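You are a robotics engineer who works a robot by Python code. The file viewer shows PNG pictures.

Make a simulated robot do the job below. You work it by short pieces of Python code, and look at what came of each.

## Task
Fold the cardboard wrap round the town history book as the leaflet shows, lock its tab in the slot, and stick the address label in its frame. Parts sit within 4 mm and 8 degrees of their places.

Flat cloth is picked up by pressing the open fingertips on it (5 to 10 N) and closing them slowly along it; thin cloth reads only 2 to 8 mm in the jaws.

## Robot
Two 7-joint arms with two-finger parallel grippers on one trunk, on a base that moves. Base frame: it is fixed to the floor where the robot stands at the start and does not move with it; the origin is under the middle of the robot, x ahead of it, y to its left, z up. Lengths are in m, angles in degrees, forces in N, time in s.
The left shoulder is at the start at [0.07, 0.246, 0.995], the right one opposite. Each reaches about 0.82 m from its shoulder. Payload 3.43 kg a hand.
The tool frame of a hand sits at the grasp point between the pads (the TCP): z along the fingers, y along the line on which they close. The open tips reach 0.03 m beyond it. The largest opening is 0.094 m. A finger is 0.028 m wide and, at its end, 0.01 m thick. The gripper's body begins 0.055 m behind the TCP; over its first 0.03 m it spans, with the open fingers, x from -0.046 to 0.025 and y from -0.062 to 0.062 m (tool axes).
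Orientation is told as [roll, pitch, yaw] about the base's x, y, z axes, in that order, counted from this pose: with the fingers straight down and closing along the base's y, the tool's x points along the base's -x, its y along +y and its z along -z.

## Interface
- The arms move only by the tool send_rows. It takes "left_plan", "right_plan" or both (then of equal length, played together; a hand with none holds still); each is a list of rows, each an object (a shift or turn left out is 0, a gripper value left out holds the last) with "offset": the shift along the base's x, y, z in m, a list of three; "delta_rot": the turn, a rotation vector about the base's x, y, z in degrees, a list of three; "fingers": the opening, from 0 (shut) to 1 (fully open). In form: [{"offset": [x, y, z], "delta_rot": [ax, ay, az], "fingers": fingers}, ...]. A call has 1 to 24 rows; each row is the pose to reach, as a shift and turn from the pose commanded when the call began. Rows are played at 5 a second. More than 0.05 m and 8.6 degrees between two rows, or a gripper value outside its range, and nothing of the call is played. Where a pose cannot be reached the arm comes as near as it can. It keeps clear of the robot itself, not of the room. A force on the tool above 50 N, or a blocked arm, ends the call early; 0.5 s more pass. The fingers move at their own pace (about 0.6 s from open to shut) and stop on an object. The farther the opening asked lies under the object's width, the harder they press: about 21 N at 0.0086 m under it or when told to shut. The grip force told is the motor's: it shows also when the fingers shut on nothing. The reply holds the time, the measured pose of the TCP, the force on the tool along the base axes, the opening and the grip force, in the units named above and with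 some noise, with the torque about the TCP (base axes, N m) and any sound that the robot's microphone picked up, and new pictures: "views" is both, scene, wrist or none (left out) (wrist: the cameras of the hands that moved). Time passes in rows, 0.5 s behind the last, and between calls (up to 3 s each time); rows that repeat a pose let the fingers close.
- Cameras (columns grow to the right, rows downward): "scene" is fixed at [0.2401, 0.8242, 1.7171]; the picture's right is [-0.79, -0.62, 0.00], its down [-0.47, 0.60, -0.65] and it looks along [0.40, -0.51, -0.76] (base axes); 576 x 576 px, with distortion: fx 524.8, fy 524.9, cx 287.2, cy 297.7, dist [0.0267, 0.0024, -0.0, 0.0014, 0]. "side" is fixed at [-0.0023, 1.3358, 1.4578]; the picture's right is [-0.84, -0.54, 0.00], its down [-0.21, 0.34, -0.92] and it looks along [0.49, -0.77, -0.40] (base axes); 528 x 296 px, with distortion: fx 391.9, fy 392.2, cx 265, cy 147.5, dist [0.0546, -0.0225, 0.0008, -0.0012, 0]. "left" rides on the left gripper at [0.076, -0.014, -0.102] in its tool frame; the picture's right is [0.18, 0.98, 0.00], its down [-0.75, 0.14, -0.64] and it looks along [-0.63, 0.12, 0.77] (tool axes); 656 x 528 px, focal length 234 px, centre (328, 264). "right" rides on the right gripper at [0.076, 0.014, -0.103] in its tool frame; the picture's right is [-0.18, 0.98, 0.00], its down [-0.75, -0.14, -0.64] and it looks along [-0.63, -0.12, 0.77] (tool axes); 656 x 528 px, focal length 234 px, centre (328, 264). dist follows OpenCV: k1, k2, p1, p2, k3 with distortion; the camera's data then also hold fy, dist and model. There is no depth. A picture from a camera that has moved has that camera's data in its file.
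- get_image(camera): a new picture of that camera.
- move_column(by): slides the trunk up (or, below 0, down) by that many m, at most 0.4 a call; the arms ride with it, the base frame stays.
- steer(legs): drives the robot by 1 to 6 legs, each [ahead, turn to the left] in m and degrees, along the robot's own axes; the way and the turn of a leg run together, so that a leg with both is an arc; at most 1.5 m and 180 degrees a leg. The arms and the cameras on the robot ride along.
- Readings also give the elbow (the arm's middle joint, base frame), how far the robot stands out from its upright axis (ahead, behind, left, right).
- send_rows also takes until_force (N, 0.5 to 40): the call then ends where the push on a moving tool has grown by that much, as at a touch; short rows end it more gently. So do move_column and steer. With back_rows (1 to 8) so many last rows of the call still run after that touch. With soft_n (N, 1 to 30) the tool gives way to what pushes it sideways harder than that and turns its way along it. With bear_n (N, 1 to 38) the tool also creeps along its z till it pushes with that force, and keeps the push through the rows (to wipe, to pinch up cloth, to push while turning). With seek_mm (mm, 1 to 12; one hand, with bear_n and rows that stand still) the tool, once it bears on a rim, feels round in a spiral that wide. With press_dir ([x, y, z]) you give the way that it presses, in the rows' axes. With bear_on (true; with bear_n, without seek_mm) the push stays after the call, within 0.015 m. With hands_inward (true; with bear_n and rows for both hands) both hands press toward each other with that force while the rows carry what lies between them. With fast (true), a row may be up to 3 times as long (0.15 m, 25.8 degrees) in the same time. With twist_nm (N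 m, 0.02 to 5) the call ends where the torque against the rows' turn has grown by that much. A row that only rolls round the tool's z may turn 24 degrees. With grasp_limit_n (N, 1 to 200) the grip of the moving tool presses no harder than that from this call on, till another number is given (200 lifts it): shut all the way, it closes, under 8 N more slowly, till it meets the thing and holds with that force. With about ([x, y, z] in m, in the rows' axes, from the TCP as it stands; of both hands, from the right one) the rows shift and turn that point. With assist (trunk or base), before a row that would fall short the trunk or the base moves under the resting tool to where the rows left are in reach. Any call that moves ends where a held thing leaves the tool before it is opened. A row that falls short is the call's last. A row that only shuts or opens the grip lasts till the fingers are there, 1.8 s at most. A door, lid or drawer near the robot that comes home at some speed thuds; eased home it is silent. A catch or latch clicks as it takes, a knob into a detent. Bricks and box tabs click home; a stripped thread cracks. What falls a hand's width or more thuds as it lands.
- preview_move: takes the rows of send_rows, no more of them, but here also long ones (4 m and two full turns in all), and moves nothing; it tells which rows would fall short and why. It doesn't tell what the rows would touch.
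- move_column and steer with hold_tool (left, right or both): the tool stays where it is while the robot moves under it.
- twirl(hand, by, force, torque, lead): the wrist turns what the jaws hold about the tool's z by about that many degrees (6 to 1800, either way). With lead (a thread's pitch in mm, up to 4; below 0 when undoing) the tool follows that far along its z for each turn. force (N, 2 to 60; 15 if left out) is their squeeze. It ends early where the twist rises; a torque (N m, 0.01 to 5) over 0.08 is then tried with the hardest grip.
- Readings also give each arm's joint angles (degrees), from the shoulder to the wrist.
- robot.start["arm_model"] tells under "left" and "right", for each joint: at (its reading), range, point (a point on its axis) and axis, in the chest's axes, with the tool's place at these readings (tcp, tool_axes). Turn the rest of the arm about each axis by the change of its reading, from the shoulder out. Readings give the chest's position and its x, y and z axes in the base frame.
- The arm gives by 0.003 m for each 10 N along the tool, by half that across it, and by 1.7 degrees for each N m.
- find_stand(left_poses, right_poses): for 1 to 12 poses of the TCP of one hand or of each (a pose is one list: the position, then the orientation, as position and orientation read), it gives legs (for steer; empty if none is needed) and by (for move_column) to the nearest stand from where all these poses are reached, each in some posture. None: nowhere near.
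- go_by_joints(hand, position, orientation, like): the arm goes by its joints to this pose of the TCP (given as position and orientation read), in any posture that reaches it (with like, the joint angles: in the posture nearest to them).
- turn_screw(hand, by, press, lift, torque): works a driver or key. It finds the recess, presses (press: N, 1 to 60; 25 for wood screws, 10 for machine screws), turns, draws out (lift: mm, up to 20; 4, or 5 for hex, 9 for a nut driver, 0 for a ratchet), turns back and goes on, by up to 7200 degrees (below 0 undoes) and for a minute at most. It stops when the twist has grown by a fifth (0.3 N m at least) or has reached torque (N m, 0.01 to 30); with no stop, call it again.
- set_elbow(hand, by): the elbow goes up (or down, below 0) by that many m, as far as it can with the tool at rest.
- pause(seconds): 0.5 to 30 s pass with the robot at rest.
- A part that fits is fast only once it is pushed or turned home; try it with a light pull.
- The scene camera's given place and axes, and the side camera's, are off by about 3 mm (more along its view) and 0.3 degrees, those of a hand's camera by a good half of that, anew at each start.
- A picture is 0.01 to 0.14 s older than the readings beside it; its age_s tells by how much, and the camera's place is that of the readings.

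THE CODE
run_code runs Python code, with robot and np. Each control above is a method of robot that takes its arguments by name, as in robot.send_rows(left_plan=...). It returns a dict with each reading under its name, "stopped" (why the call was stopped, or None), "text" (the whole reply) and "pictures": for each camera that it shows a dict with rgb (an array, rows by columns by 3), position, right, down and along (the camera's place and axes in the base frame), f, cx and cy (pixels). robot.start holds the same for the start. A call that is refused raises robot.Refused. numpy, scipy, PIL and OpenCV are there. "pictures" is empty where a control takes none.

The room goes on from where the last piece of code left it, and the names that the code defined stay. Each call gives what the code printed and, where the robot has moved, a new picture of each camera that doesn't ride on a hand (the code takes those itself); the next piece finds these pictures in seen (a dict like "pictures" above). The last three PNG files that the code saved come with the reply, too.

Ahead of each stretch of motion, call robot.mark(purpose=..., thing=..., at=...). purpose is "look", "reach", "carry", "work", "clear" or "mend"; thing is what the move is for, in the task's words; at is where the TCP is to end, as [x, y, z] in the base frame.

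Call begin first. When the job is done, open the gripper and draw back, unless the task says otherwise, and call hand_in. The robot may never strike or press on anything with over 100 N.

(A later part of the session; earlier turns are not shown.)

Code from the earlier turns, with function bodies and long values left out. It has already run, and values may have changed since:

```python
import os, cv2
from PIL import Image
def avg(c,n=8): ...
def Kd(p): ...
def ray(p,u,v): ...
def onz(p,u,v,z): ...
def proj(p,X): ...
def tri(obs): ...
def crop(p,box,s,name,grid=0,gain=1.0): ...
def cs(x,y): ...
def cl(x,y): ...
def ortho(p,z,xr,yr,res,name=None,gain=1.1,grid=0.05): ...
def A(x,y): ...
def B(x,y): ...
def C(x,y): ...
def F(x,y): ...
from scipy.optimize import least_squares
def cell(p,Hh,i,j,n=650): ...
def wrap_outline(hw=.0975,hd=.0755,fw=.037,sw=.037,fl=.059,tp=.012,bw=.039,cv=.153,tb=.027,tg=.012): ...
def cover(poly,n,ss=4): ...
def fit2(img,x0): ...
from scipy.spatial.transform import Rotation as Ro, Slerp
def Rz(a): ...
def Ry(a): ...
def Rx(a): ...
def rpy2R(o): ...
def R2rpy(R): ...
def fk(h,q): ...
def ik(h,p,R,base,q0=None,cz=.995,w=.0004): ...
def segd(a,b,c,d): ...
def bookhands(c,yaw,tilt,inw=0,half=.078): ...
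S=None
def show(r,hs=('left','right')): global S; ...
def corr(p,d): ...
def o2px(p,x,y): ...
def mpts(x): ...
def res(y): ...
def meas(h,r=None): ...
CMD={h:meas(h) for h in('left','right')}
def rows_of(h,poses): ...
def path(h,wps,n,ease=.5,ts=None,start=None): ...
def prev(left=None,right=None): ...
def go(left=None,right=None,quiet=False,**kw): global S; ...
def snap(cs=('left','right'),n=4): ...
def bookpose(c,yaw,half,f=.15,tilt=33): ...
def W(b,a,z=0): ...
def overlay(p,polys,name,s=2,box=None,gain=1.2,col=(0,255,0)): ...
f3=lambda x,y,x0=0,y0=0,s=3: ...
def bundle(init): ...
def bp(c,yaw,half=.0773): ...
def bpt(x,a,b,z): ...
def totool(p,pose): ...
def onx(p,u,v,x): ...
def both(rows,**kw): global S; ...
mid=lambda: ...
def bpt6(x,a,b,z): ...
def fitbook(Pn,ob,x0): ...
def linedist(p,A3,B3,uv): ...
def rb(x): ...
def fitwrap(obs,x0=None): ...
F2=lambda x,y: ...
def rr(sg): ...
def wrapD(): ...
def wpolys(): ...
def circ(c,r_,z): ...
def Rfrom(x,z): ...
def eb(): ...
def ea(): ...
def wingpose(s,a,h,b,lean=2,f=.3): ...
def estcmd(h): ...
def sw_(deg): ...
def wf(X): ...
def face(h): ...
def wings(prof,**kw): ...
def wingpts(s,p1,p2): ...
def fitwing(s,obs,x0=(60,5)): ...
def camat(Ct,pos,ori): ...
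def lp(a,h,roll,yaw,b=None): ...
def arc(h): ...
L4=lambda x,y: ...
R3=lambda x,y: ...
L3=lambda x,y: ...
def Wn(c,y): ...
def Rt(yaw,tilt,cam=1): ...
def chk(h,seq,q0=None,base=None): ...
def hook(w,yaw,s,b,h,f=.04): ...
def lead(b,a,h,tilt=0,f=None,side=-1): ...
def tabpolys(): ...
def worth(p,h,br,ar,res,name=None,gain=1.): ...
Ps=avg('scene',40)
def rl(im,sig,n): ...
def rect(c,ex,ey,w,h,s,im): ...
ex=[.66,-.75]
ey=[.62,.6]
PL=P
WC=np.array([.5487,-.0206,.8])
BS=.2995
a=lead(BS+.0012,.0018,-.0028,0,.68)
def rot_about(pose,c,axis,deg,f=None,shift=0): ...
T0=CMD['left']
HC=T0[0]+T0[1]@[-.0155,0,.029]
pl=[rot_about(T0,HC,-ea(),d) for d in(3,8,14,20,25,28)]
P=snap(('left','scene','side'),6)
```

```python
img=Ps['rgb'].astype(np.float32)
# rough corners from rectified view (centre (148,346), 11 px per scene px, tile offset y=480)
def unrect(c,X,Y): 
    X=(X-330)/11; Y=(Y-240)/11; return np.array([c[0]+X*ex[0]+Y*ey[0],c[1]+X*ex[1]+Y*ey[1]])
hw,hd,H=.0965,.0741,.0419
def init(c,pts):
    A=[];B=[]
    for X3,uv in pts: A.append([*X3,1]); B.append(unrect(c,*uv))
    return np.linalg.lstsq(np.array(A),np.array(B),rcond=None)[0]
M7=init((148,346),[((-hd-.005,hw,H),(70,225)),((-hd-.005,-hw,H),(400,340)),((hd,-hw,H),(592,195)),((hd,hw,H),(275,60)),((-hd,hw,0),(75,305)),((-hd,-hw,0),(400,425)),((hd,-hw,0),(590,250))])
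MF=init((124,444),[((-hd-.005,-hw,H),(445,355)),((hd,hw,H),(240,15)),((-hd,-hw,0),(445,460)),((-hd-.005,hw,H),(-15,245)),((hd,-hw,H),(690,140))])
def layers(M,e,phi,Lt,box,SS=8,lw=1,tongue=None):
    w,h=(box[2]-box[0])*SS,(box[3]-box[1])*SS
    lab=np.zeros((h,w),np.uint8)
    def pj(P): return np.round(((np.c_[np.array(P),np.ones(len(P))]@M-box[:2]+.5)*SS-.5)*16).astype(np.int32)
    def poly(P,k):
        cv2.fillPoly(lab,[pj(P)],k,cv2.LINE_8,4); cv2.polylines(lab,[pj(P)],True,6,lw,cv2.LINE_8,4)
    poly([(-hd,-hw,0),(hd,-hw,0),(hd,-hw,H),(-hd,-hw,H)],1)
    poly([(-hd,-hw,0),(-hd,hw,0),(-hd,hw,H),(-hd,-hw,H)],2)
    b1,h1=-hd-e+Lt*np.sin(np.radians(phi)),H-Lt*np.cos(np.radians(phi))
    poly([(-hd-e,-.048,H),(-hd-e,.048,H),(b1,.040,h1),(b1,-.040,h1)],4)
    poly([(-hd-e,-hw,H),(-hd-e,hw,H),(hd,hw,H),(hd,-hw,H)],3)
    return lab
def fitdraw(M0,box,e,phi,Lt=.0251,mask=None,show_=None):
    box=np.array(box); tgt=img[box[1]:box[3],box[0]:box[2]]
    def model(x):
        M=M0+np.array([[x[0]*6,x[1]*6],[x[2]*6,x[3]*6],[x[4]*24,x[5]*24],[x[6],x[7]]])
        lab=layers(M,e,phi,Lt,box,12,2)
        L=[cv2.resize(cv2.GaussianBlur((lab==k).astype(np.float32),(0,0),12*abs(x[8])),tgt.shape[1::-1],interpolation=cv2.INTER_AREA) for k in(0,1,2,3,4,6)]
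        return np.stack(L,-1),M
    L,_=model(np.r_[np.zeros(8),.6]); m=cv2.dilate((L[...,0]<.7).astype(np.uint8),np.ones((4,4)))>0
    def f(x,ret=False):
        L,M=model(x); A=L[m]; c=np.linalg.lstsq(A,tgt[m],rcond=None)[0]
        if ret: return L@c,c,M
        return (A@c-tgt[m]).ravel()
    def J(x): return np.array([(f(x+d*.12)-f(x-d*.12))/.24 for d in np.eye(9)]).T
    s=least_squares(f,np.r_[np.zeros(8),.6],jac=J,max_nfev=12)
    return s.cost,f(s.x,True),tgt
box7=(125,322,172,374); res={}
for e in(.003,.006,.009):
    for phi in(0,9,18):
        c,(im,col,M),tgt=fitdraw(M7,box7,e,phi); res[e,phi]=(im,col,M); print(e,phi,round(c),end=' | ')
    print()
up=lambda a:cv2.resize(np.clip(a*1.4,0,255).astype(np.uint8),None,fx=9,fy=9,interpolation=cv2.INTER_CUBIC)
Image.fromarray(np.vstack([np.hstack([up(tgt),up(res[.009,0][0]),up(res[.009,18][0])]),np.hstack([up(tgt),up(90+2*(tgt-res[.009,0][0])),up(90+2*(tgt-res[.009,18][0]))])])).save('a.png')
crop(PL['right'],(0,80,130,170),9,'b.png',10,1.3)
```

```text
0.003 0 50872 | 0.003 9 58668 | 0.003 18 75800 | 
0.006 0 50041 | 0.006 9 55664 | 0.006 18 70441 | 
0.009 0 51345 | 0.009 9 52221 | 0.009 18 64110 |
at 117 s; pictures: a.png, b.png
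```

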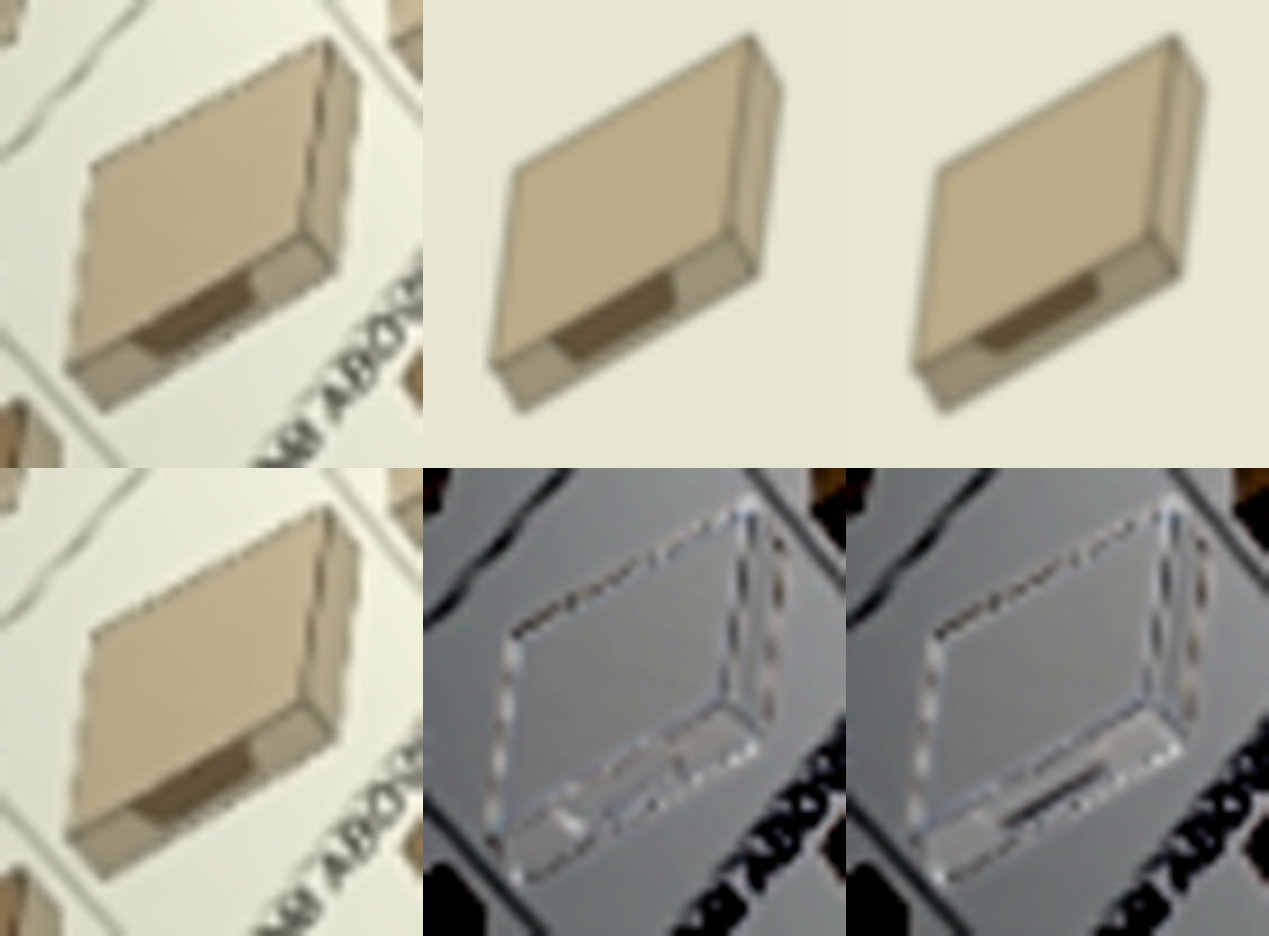

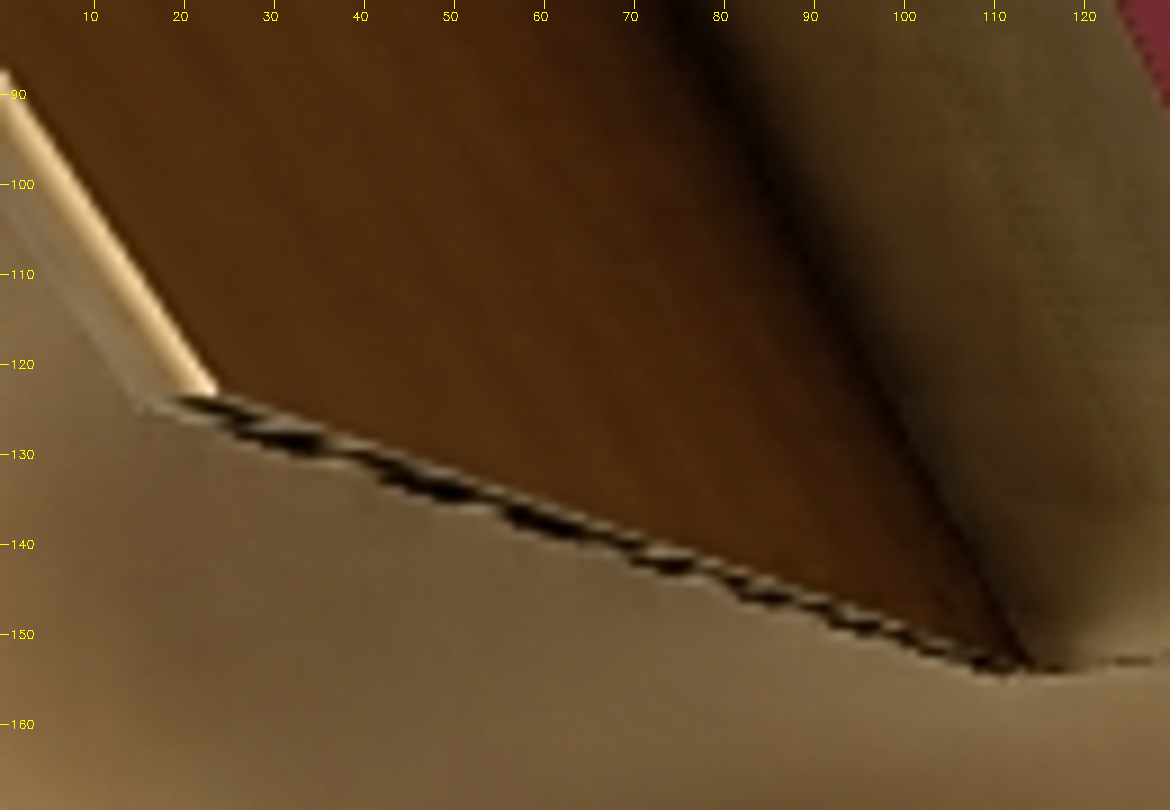

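```python
TG=[0]
def layers(M,e,phi,Lt,box,SS=8,lw=1):
    w,h=(box[2]-box[0])*SS,(box[3]-box[1])*SS
    lab=np.zeros((h,w),np.uint8)
    def pj(P): return np.round(((np.c_[np.array(P),np.ones(len(P))]@M-box[:2]+.5)*SS-.5)*16).astype(np.int32)
    def poly(P,k,ol=True):
        cv2.fillPoly(lab,[pj(P)],k,cv2.LINE_8,4)
        if ol: cv2.polylines(lab,[pj(P)],True,6,lw,cv2.LINE_8,4)
    poly([(-hd,-hw,0),(hd,-hw,0),(hd,-hw,H),(-hd,-hw,H)],1)
    poly([(-hd,-hw,0),(-hd,hw,0),(-hd,hw,H),(-hd,-hw,H)],2)
    s,c=np.sin(np.radians(phi)),np.cos(np.radians(phi)); q=lambda L,a:(-hd-e+L*s,a,H-L*c)
    if TG[0]:
        L2=min(Lt+.0103,e/max(s,1e-3))
        if L2>Lt: poly([q(Lt,-.027),q(Lt,.027),q(L2,.025),q(L2,-.025)],4)
    poly([q(0,-.048),q(0,.048),q(Lt,.04),q(Lt,-.04)],4)
    poly([(-hd-e,-hw,H),(-hd-e,hw,H),(hd,hw,H),(hd,-hw,H)],3)
    return lab
M7b=res[.006,0][2]
for tg in(0,1):
  TG[0]=tg
  for e in(.004,.007,.0095):
    for phi in((-4,0,4,8,12) if not tg else (6,10,13,16,19)):
        c,(im,col,M),tgt=fitdraw(M7b,box7,e,phi); res[tg,e,phi]=(im,col,M); print(tg,e,phi,round(c),end=' | ')
    print()
print(res[0,.007,4][1].round(0))
# shading in the finished picture
t=rect((124,444),ex,ey,660,480,11,img)
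Image.fromarray(np.clip((t-25)*2.6,0,255).astype(np.uint8)).resize((1320,960),Image.BICUBIC).save('a.png')
for nm,(x,y) in dict(top=(300,280),wallL=(35,300),wallR=(385,385),tab=(200,325),tab2=(150,312),tab3=(270,342),side=(540,335)).items(): print(nm,t[y-4:y+5,x-8:x+9].mean((0,1)).round(1))
```

```text
0 0.004 -4 47015 | 0 0.004 0 47270 | 0 0.004 4 50616 | 0 0.004 8 54516 | 0 0.004 12 60433 | 
0 0.007 -4 48552 | 0 0.007 0 47089 | 0 0.007 4 48003 | 0 0.007 8 51026 | 0 0.007 12 54695 | 
0 0.0095 -4 51563 | 0 0.0095 0 49258 | 0 0.0095 4 48644 | 0 0.0095 8 50033 | 0 0.0095 12 52296 | 
1 0.004 6 52814 | 1 0.004 10 57803 | 1 0.004 13 61768 | 1 0.004 16 68324 | 1 0.004 19 72569 | 
1 0.007 6 57406 | 1 0.007 10 52914 | 1 0.007 13 48612 | 1 0.007 16 59651 | 1 0.007 19 66000 | 
1 0.0095 6 61854 | 1 0.0095 10 56728 | 1 0.0095 13 53278 | 1 0.0095 16 50742 | 1 0.0095 19 54392 | 
[[164. 164. 150.]
 [127. 119.  97.]
 [111. 104.  87.]
 [134. 124.  99.]
 [ 70.  59.  40.]
 [  9.   8.  -1.]]
top [88.2 72.3 46.9]
wallL [57.9 49.  31. ]
wallR [55.8 46.2 28.8]
tab [57.6 47.6 29.7]
tab2 [56.9 46.9 29.3]
tab3 [56.2 45.3 27.8]
side [78.  64.4 41.6]
at 117 s; pictures: a.png
```

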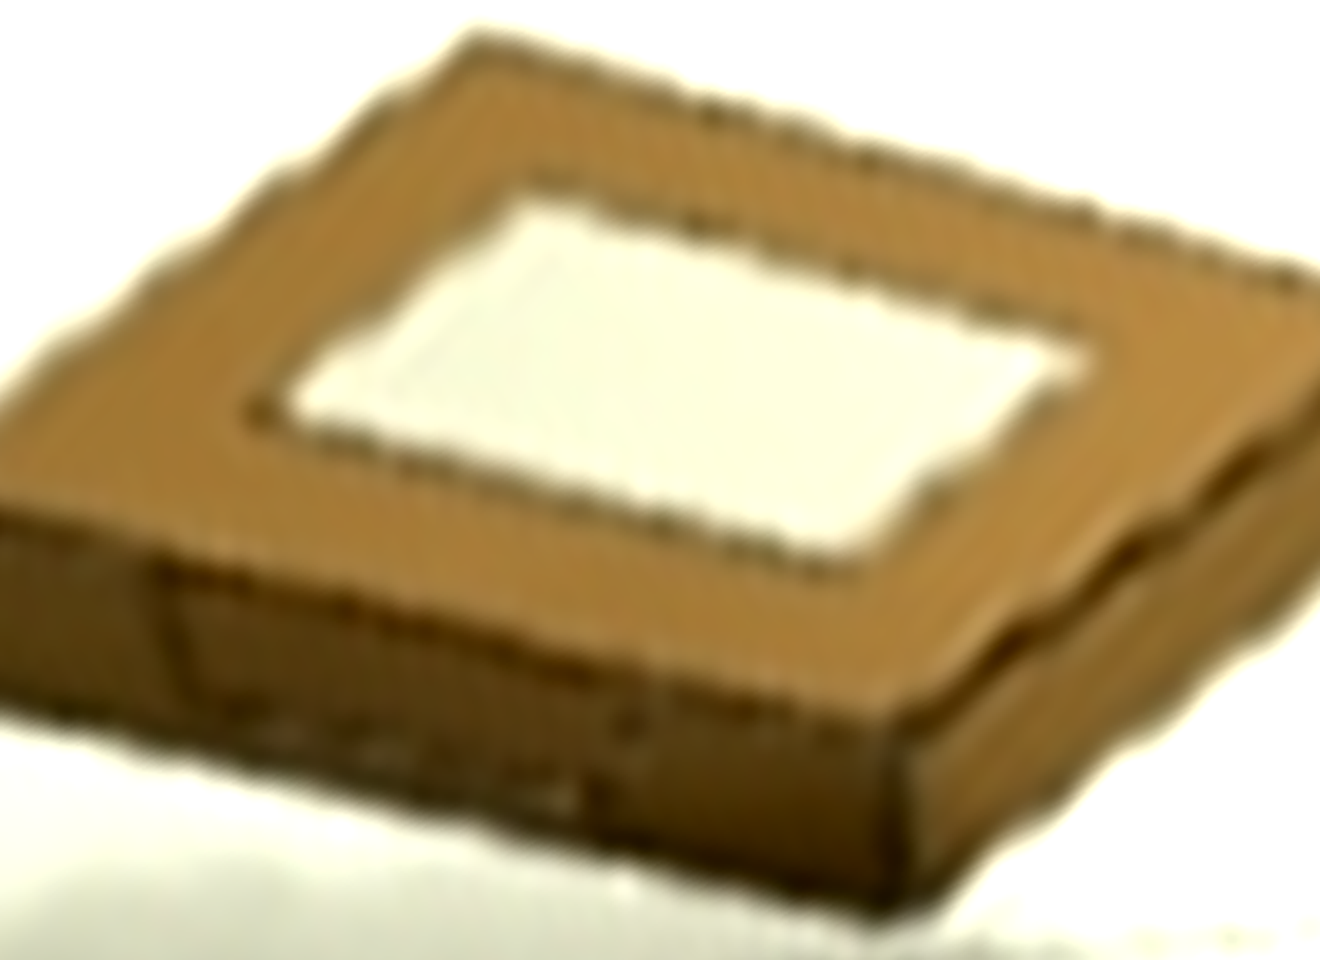

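```python
P=snap(('right',),4)
overlay(P['right'],wpolys(),'b.png',s=3,box=(100,60,560,300))
def tipedge(h,side=1): p,R=meas(h); return wf(p+R@[side*.014,0,.03])
print(tipedge('right'),S['right_ft_force'],wf(CMD['right'][0]+CMD['right'][1]@[.014,0,.03]))
print([wf(onz(P['right'],*f3(*q,100,60,3),.8015)) for q in((163,553),(1238,377))])
```

```text
[-0.1134 -0.0006 -0.0192] [-2.8, 0.6, 1.5] [-0.1136 -0.     -0.018 ]
[array([-0.1137,  0.0955,  0.0015]), array([-0.1143, -0.0958,  0.0015])]
at 117 s; pictures: b.png
```

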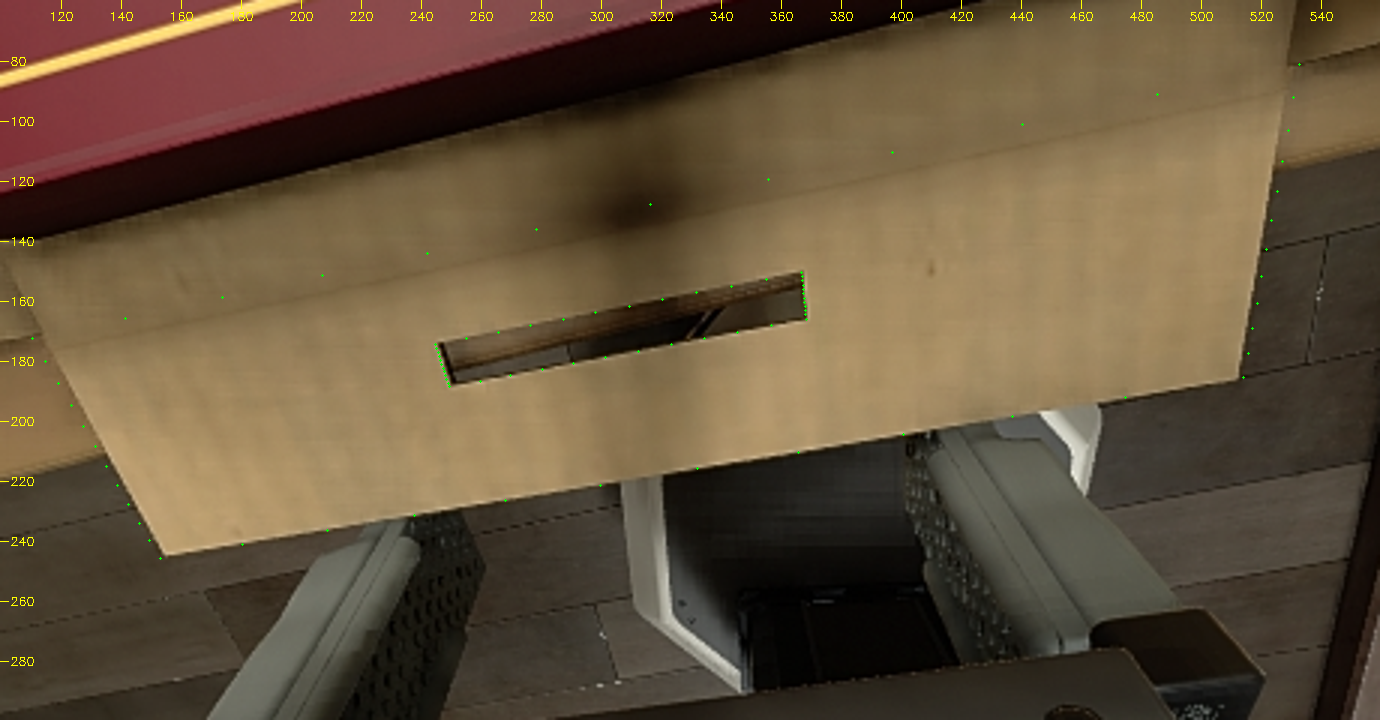

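```python
pl=[lead(-.1136+d,0,-.018,12,1,1) for d in(.002,.0035,.0035,.0035)]
robot.mark(purpose='work',thing='front wall of the wrap',at=[float(v) for v in pl[-1][0]])
r=go(right=pl); print(tipedge('right'),S['left_ft_force'],face('left'))
P=snap(('right',),3)
overlay(P['right'],wpolys(),'b.png',s=3,box=(100,60,560,300))
```

```text
t 117.6 stopped: None base [0.1751, -0.1655, -2.5] chest z 0.9976
right [0.416, -0.0313, 0.8072] [-0.3, 11.8, -175.8] F [-9.4, -1.1, 1.6] M [0.0, 0.06, 0.01] gap 0.0941 0.2 q [117.7, -13.1, 80.0, 111.9, -57.1, -83.4, -40.1]
  > right joints allow a turn about the tool's z of: [70.0, -150.0]
[-0.1133 -0.0006 -0.0193] [7.2, 0.1, 1.7] [ 0.302   0.0007 -0.    ]
at 118 s; pictures: scene, side, b.png
```

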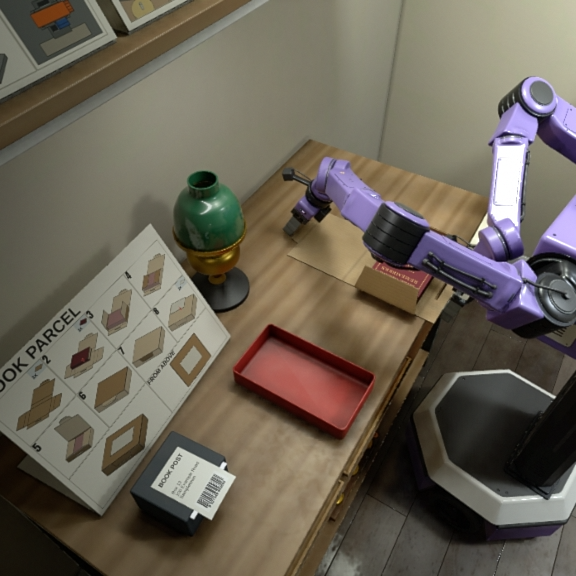

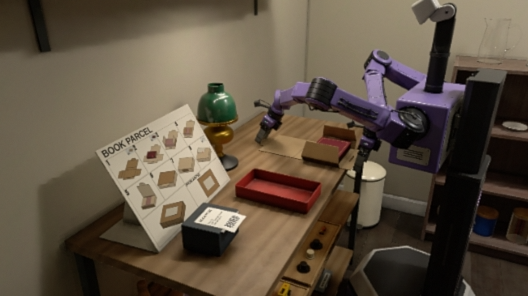

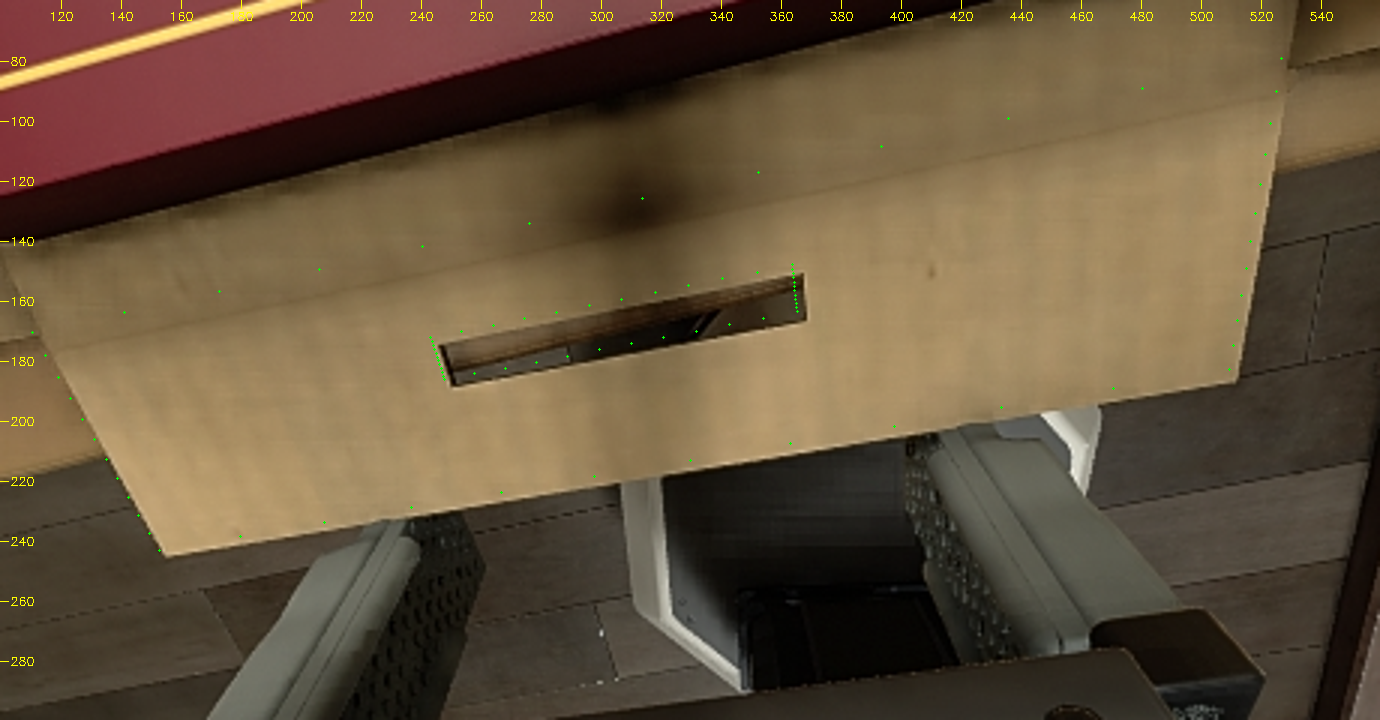

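```python
def fwall(th,hb=-.078,pre=.003,tilt=12,f=1,a=0):
    t=np.radians(th); u=np.array([-np.cos(t),np.sin(t)]); nn=np.array([-np.sin(t),-np.cos(t)]); Hn=np.array([hb,.001])
    d=np.array([-np.sin(np.radians(tilt)),np.cos(np.radians(tilt))])
    if th<=90-tilt:
        s=np.interp(th,[0,20,90-tilt],[.019,.0165,.008]); q=Hn+.0404*u+.00075*nn-s*d
    else: q=Hn+.0324*u+.00075*nn
    return lead(q[0]+pre,a,q[1],tilt,f,1)
ths=[3,8,15,23,32,42,53,64,75,85,94,101,106,108]
pl=[fwall(t,pre=np.interp(t,[0,30,100],[.0042,.0035,.003])) for t in ths]
print([tuple(wf(p+R@[.014,0,.03])[[0,2]].round(4).tolist()) for p,R,f in pl])
prev(right=pl)
robot.mark(purpose='work',thing='front wall of the wrap',at=[float(v) for v in pl[-1][0]])
r=go(right=pl); print(tipedge('right'),S['left_ft_force'],face('left'))
P=snap(('right','scene','left'),4)
overlay(P['right'],wpolys(),'b.png',s=2,box=(0,0,656,340))
crop(P['scene'],(340,230,480,350),7,'a.png',10,1.2)
crop(P['left'],(230,150,440,290),4,'c.png',10,1.5)
```

```text
[(-0.1104, -0.0159), (-0.1104, -0.0117), (-0.1098, -0.006), (-0.1085, 0.0004), (-0.1061, 0.0074), (-0.1024, 0.0145), (-0.0972, 0.0214), (-0.091, 0.0272), (-0.0842, 0.0316), (-0.0785, 0.0332), (-0.0734, 0.0334), (-0.0696, 0.0329), (-0.0668, 0.0324), (-0.0657, 0.032)]
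preview: every row is in reach
t 120.7 stopped: None base [0.1752, -0.1655, -2.5] chest z 0.9959
right [0.4619, -0.0279, 0.8586] [-0.1, 11.7, -175.6] F [-4.8, -0.2, 1.5] M [-0.05, 0.12, -0.11] gap 0.0941 0.0 q [119.6, -8.3, 83.5, 105.6, -49.0, -89.8, -48.8]
  > right joints allow a turn about the tool's z of: [110.0, -160.0]
[-0.0673 -0.0007  0.0321] [8.9, 0.8, 2.1] [0.3036 0.0019 0.0025]
at 121 s; pictures: scene, side, b.png, a.png, c.png
```

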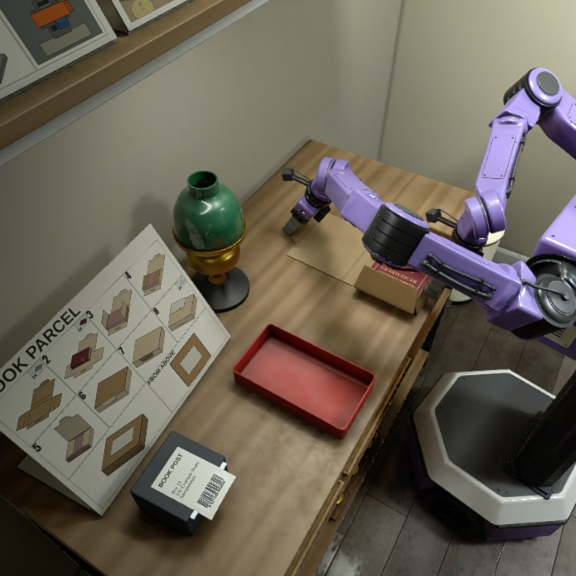

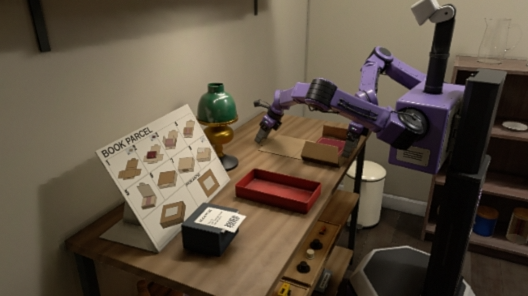

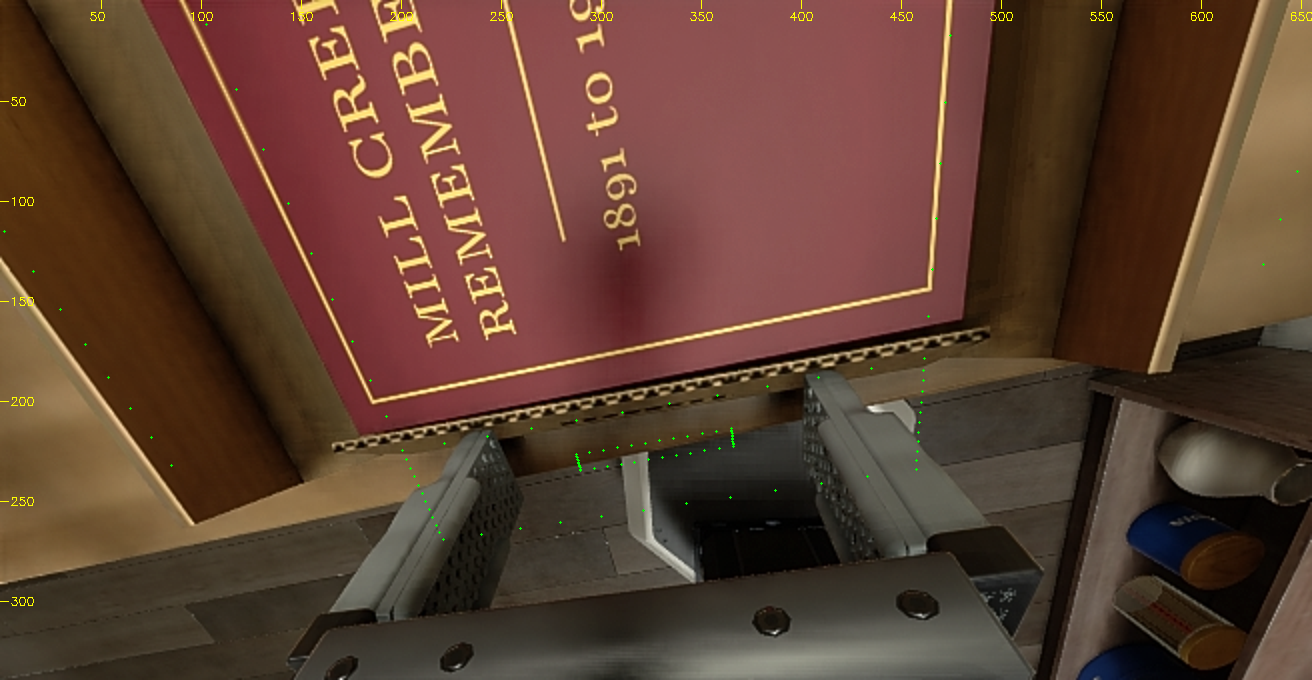

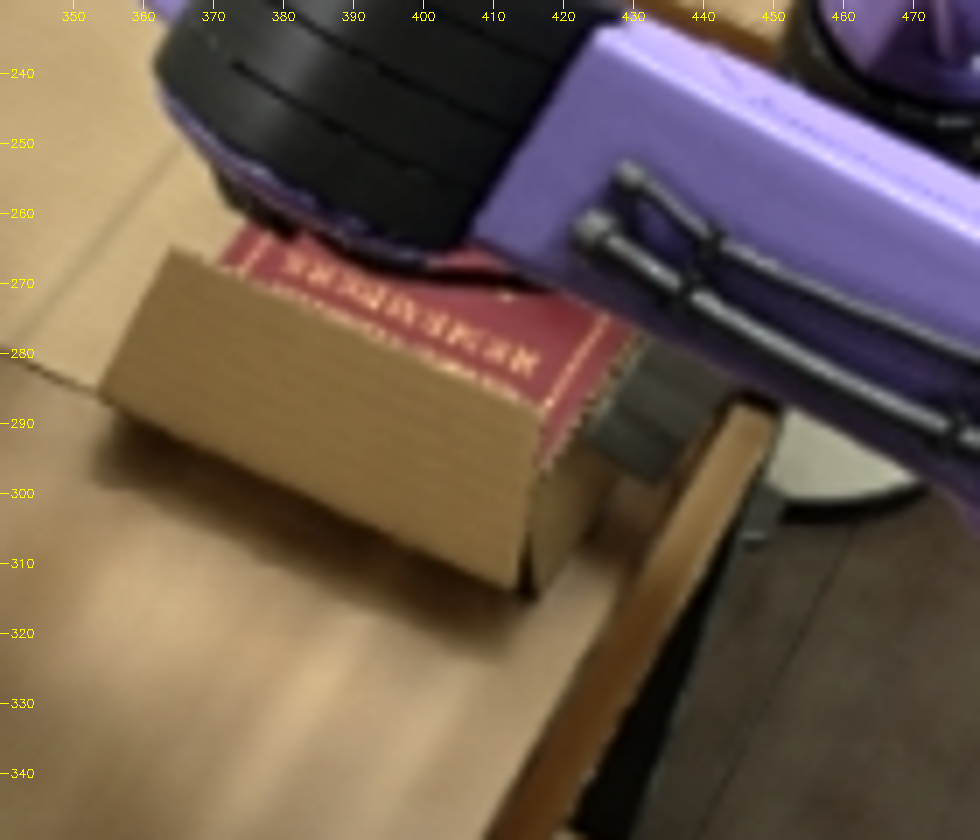

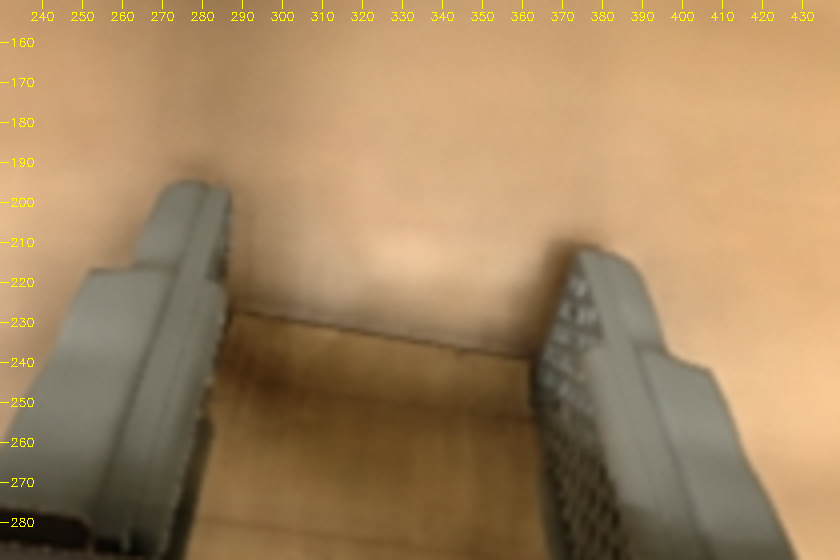

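```python
pr=P['right']
print('wall top',[wf(onz(pr,*f3(*q,0,0,2),.840)) for q in((332,447),(990,331))])
print('book',[wf(onz(pr,*f3(*q,0,0,2),.833)) for q in((358,432),(963,318))])
print('slot',[wf(onz(pr,*f3(*q,0,0,2),.8145)) for q in((562,423),(728,394))])
print('wall foot',[wf(onz(pr,*f3(*q,0,0,2),.80)) for q in((500,437),(760,400))])
print('flap roots',[wf(onz(pr,*f3(*q,0,0,2),.832)) for q in((301,483),(1054,357))])
crop(pr,(150,150,330,250),7,'a.png',10,1.6); crop(pr,(380,130,600,220),6,'b.png',10,1.6)
```

```text
wall top [array([-0.0604,  0.0915,  0.04  ]), array([-0.0611, -0.0946,  0.04  ])]
book [array([-0.0587,  0.0866,  0.033 ]), array([-0.058 , -0.0913,  0.033 ])]
slot [array([-0.0713,  0.0279,  0.0145]), array([-0.0714, -0.0292,  0.0145])]
wall foot [array([-0.0759,  0.0573,  0.    ]), array([-0.0789, -0.0412,  0.    ])]
flap roots [array([-0.0718,  0.1152,  0.032 ]), array([-0.0727, -0.1171,  0.032 ])]
at 121 s; pictures: a.png, b.png
```

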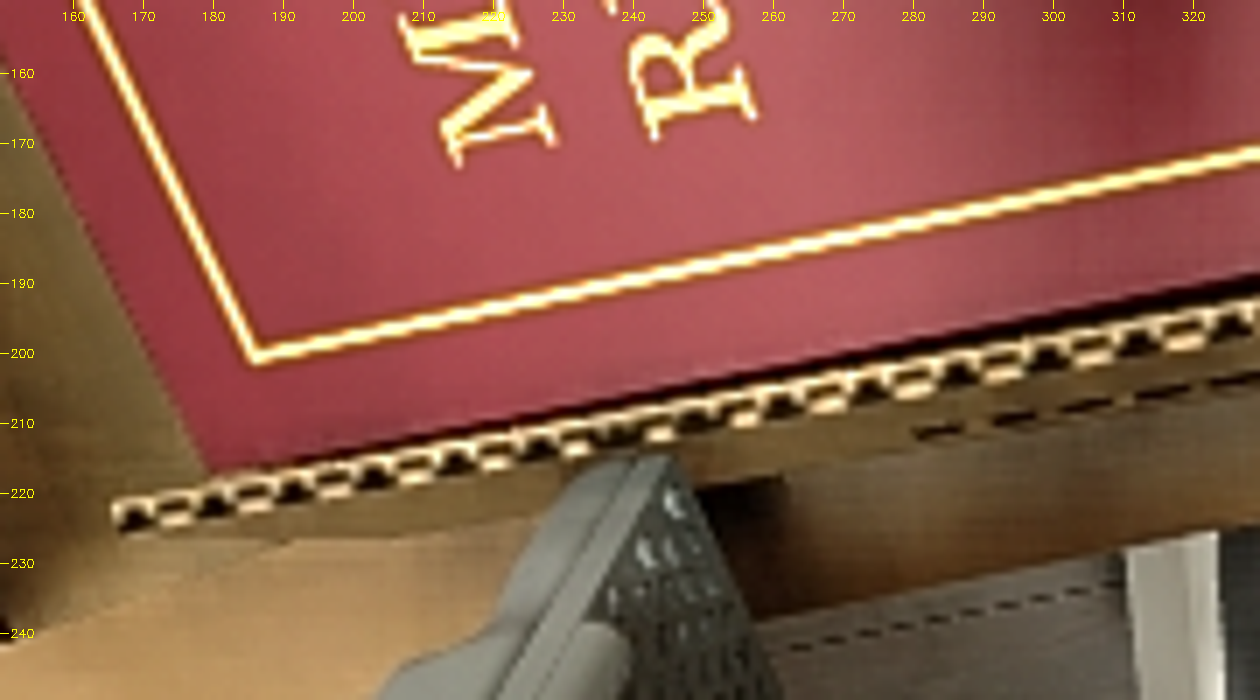

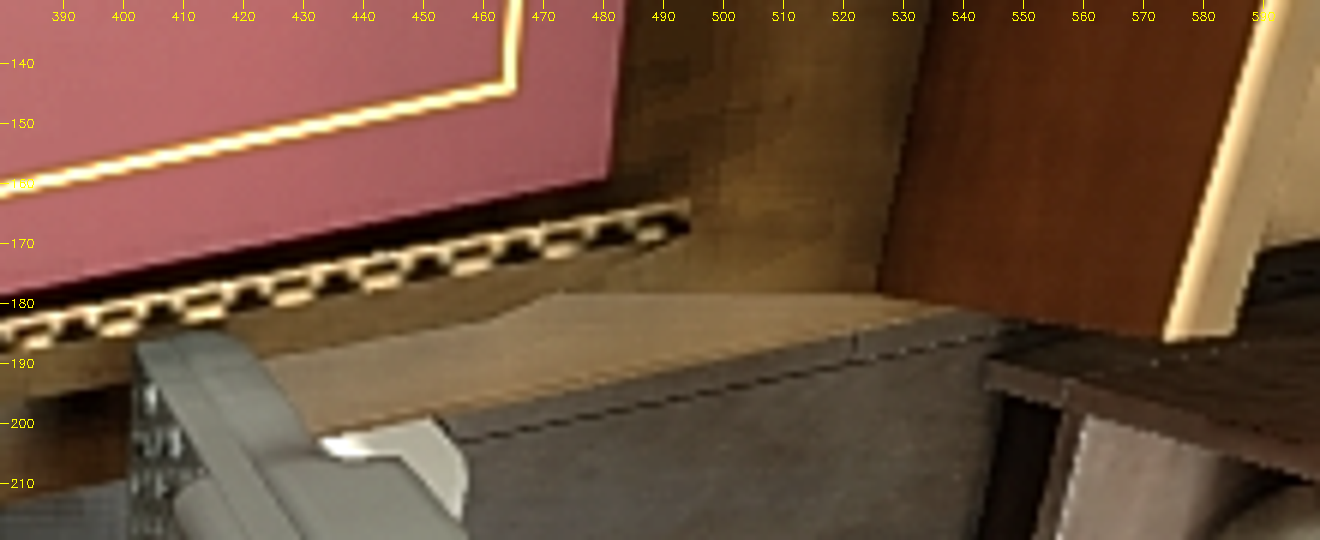

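```python
DL=.075
def Lpose(th,sh,rad,tilt,f=None):
    t=np.radians(th); return lead(.076+sh+rad*np.cos(t),.001,.002+rad*np.sin(t),tilt,f)
N=24
sh=[0,0,.003,.011,.024,.039,.054,.066,.073,.075]+[.075]*14
th=[-.7,-.5,.5,1.5,3,4.5,6.5,9,12.5,17,23,29.5,36.5,43.5,50.5,57.5,64.5,71.5,78,84,89,93,95.5,96.5]
rad=[.2252,.2255]+list(np.interp(th[2:],[0,10,28,96],[.2272,.2268,.2245,.2232]))
tl=np.interp(th,[0,15,96.5],[28,28,54])
pl={'left':[Lpose(*v) for v in zip(th,sh,rad,tl)]}
rb=[-.0635,-.0632,-.0655,-.069,-.0715,-.072,-.072,-.072,-.072,-.073]
pr_=[lead(b+s,0,.032,12,1,1) for b,s in zip(rb,sh)]
st=(pr_[-1][0],pr_[-1][1])
pr_+=path('right',[lead(-.098+DL,0,.036,14,1,1),lead(-.112+DL,-.03,.062,18,1,1),lead(-.105+DL,-.14,.10,28,1,1),lead(-.085+DL,-.175,.11,32,1,1)],14,ease=.5,ts=[.22,.42,.8,1],start=st)
pl['right']=pr_
prev(**pl)
# crude clearance between the two hands
def spheres(h,p,R):
    y=-.014 if h=='left' else .014
    L=[((0,0,z),.018) for z in(.015,-.01,-.035)]+[((0,yy,-.07),.028) for yy in(-.04,0,.04)]+[((-.035,0,-.08),.026),((-.035,0,-.11),.026),((0,0,-.11),.048),((0,0,-.15),.042),((0,0,-.19),.052),((.078,y,-.112),.024),((.05,y,-.125),.014)]
    return [(p+R@np.array(c),r) for c,r in L]
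def clear(a,b): return min(np.linalg.norm(c1-c2)-r1-r2 for c1,r1 in spheres('left',*a[:2]) for c2,r2 in spheres('right',*b[:2]))
print([round(float(clear(a,b)),3) for a,b in zip(pl['left'],pl['right'])])
chk('left',[(i,*pl['left'][i][:2]) for i in(5,8,9,12,16,20,23)]); chk('right',[(i,*pl['right'][i][:2]) for i in(9,14,19,23)]);
```

```text
preview: every row is in reach
[0.166, 0.166, 0.17, 0.174, 0.177, 0.177, 0.178, 0.178, 0.179, 0.177, 0.176, 0.175, 0.172, 0.167, 0.157, 0.144, 0.13, 0.122, 0.12, 0.12, 0.115, 0.11, 0.108, 0.109]
left 5 err 0.0000 q [ 114.   25.   52.   69.  -63.  -64. -114.] elbow [0.52 0.17 1.09] wrist [ 0.8  -0.    1.02]
left 8 err 0.0000 q [ 112.   20.   56.   56.  -57.  -69. -121.] elbow [0.52 0.14 1.08] wrist [0.83 0.   1.05]
left 9 err 0.0000 q [ 114.   21.   56.   58.  -57.  -71. -120.] elbow [0.52 0.15 1.09] wrist [0.82 0.   1.07]
left 12 err 0.0000 q [ 126.   28.   54.   75.  -62.  -70. -110.] elbow [0.49 0.18 1.14] wrist [ 0.77 -0.    1.12]
left 16 err 0.0000 q [142.  39.  55. 101. -70. -76. -93.] elbow [0.42 0.23 1.17] wrist [ 0.65 -0.01  1.17]
left 20 err 0.0000 q [155.  47.  55. 124. -74. -82. -77.] elbow [0.37 0.27 1.18] wrist [ 0.54 -0.02  1.17]
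left 23 err 0.0000 q [159.  49.  55. 131. -75. -84. -71.] elbow [0.35 0.28 1.18] wrist [ 0.5  -0.02  1.16]
right 9 err 0.0000 q [115.  -8.  81.  94. -51. -92. -59.] elbow [ 0.49 -0.35  1.11] wrist [ 0.49 -0.02  1.04]
right 14 err 0.0000 q [120.  -7.  83. 104. -52. -91. -51.] elbow [ 0.48 -0.36  1.14] wrist [ 0.44 -0.04  1.06]
right 19 err 0.0000 q [128.  18.  84. 129. -56. -93. -48.] elbow [ 0.46 -0.48  1.17] wrist [ 0.42 -0.16  1.09]
right 23 err 0.0000 q [129.  28.  82. 135. -62. -95. -51.] elbow [ 0.44 -0.53  1.16] wrist [ 0.42 -0.21  1.09]
at 121 s; pictures: scene, side
```

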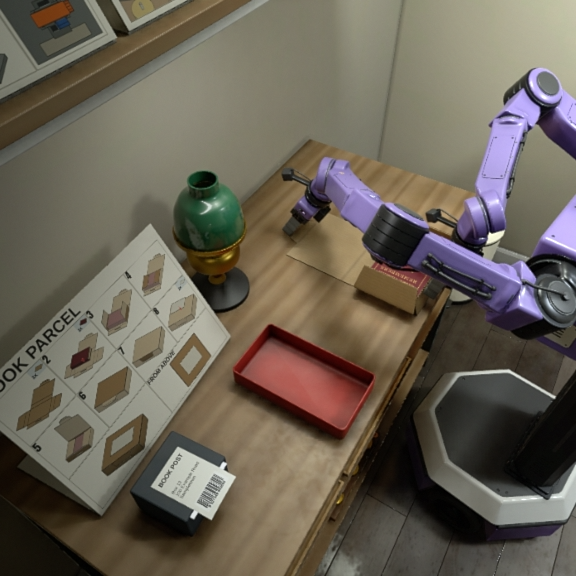

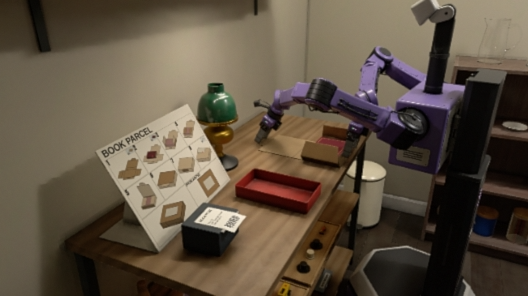

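```python
PLAN=pl
robot.mark(purpose='work',thing='cover of the wrap',at=[float(v) for v in PLAN['left'][-1][0]])
r=go(left=PLAN['left'][:11],right=PLAN['right'][:11])
print(face('left'),tipedge('right'))
P=snap(('right','scene','left'),4)
WC0=WC.copy(); WC=W(DL+.0015,-.001,0)
overlay(P['right'],wpolys(),'b.png',s=2,box=(0,0,656,340))
overlay(P['scene'],wpolys(),'a.png',s=5,box=(230,150,450,340))
crop(P['left'],(230,150,440,290),4,'c.png',10,1.5)
```

```text
t 123.5 stopped: None base [0.1752, -0.1655, -2.5] chest z 0.9971
left [0.9029, 0.0054, 0.9227] [-0.1, 30.5, -175.5] F [1.0, 0.7, -0.4] M [-0.09, -0.08, 0.0] gap 0.0521 12.5 q [118.2, 22.6, 55.2, 63.6, -58.4, -70.2, -115.9]
right [0.5246, -0.0222, 0.8589] [-0.3, 12.0, -175.6] F [-2.7, -0.2, -0.1] M [-0.07, 0.07, 0.05] gap 0.0941 0.1 q [114.7, -7.3, 81.4, 96.9, -51.5, -91.8, -57.2]
  > left joints allow a turn about the tool's z of: [60.0, -330.0]
  > right joints allow a turn about the tool's z of: [120.0, -150.0]
[ 0.3583 -0.0006  0.0897] [-0.0042  0.0004  0.0325]
at 124 s; pictures: scene, side, b.png, a.png, c.png
```

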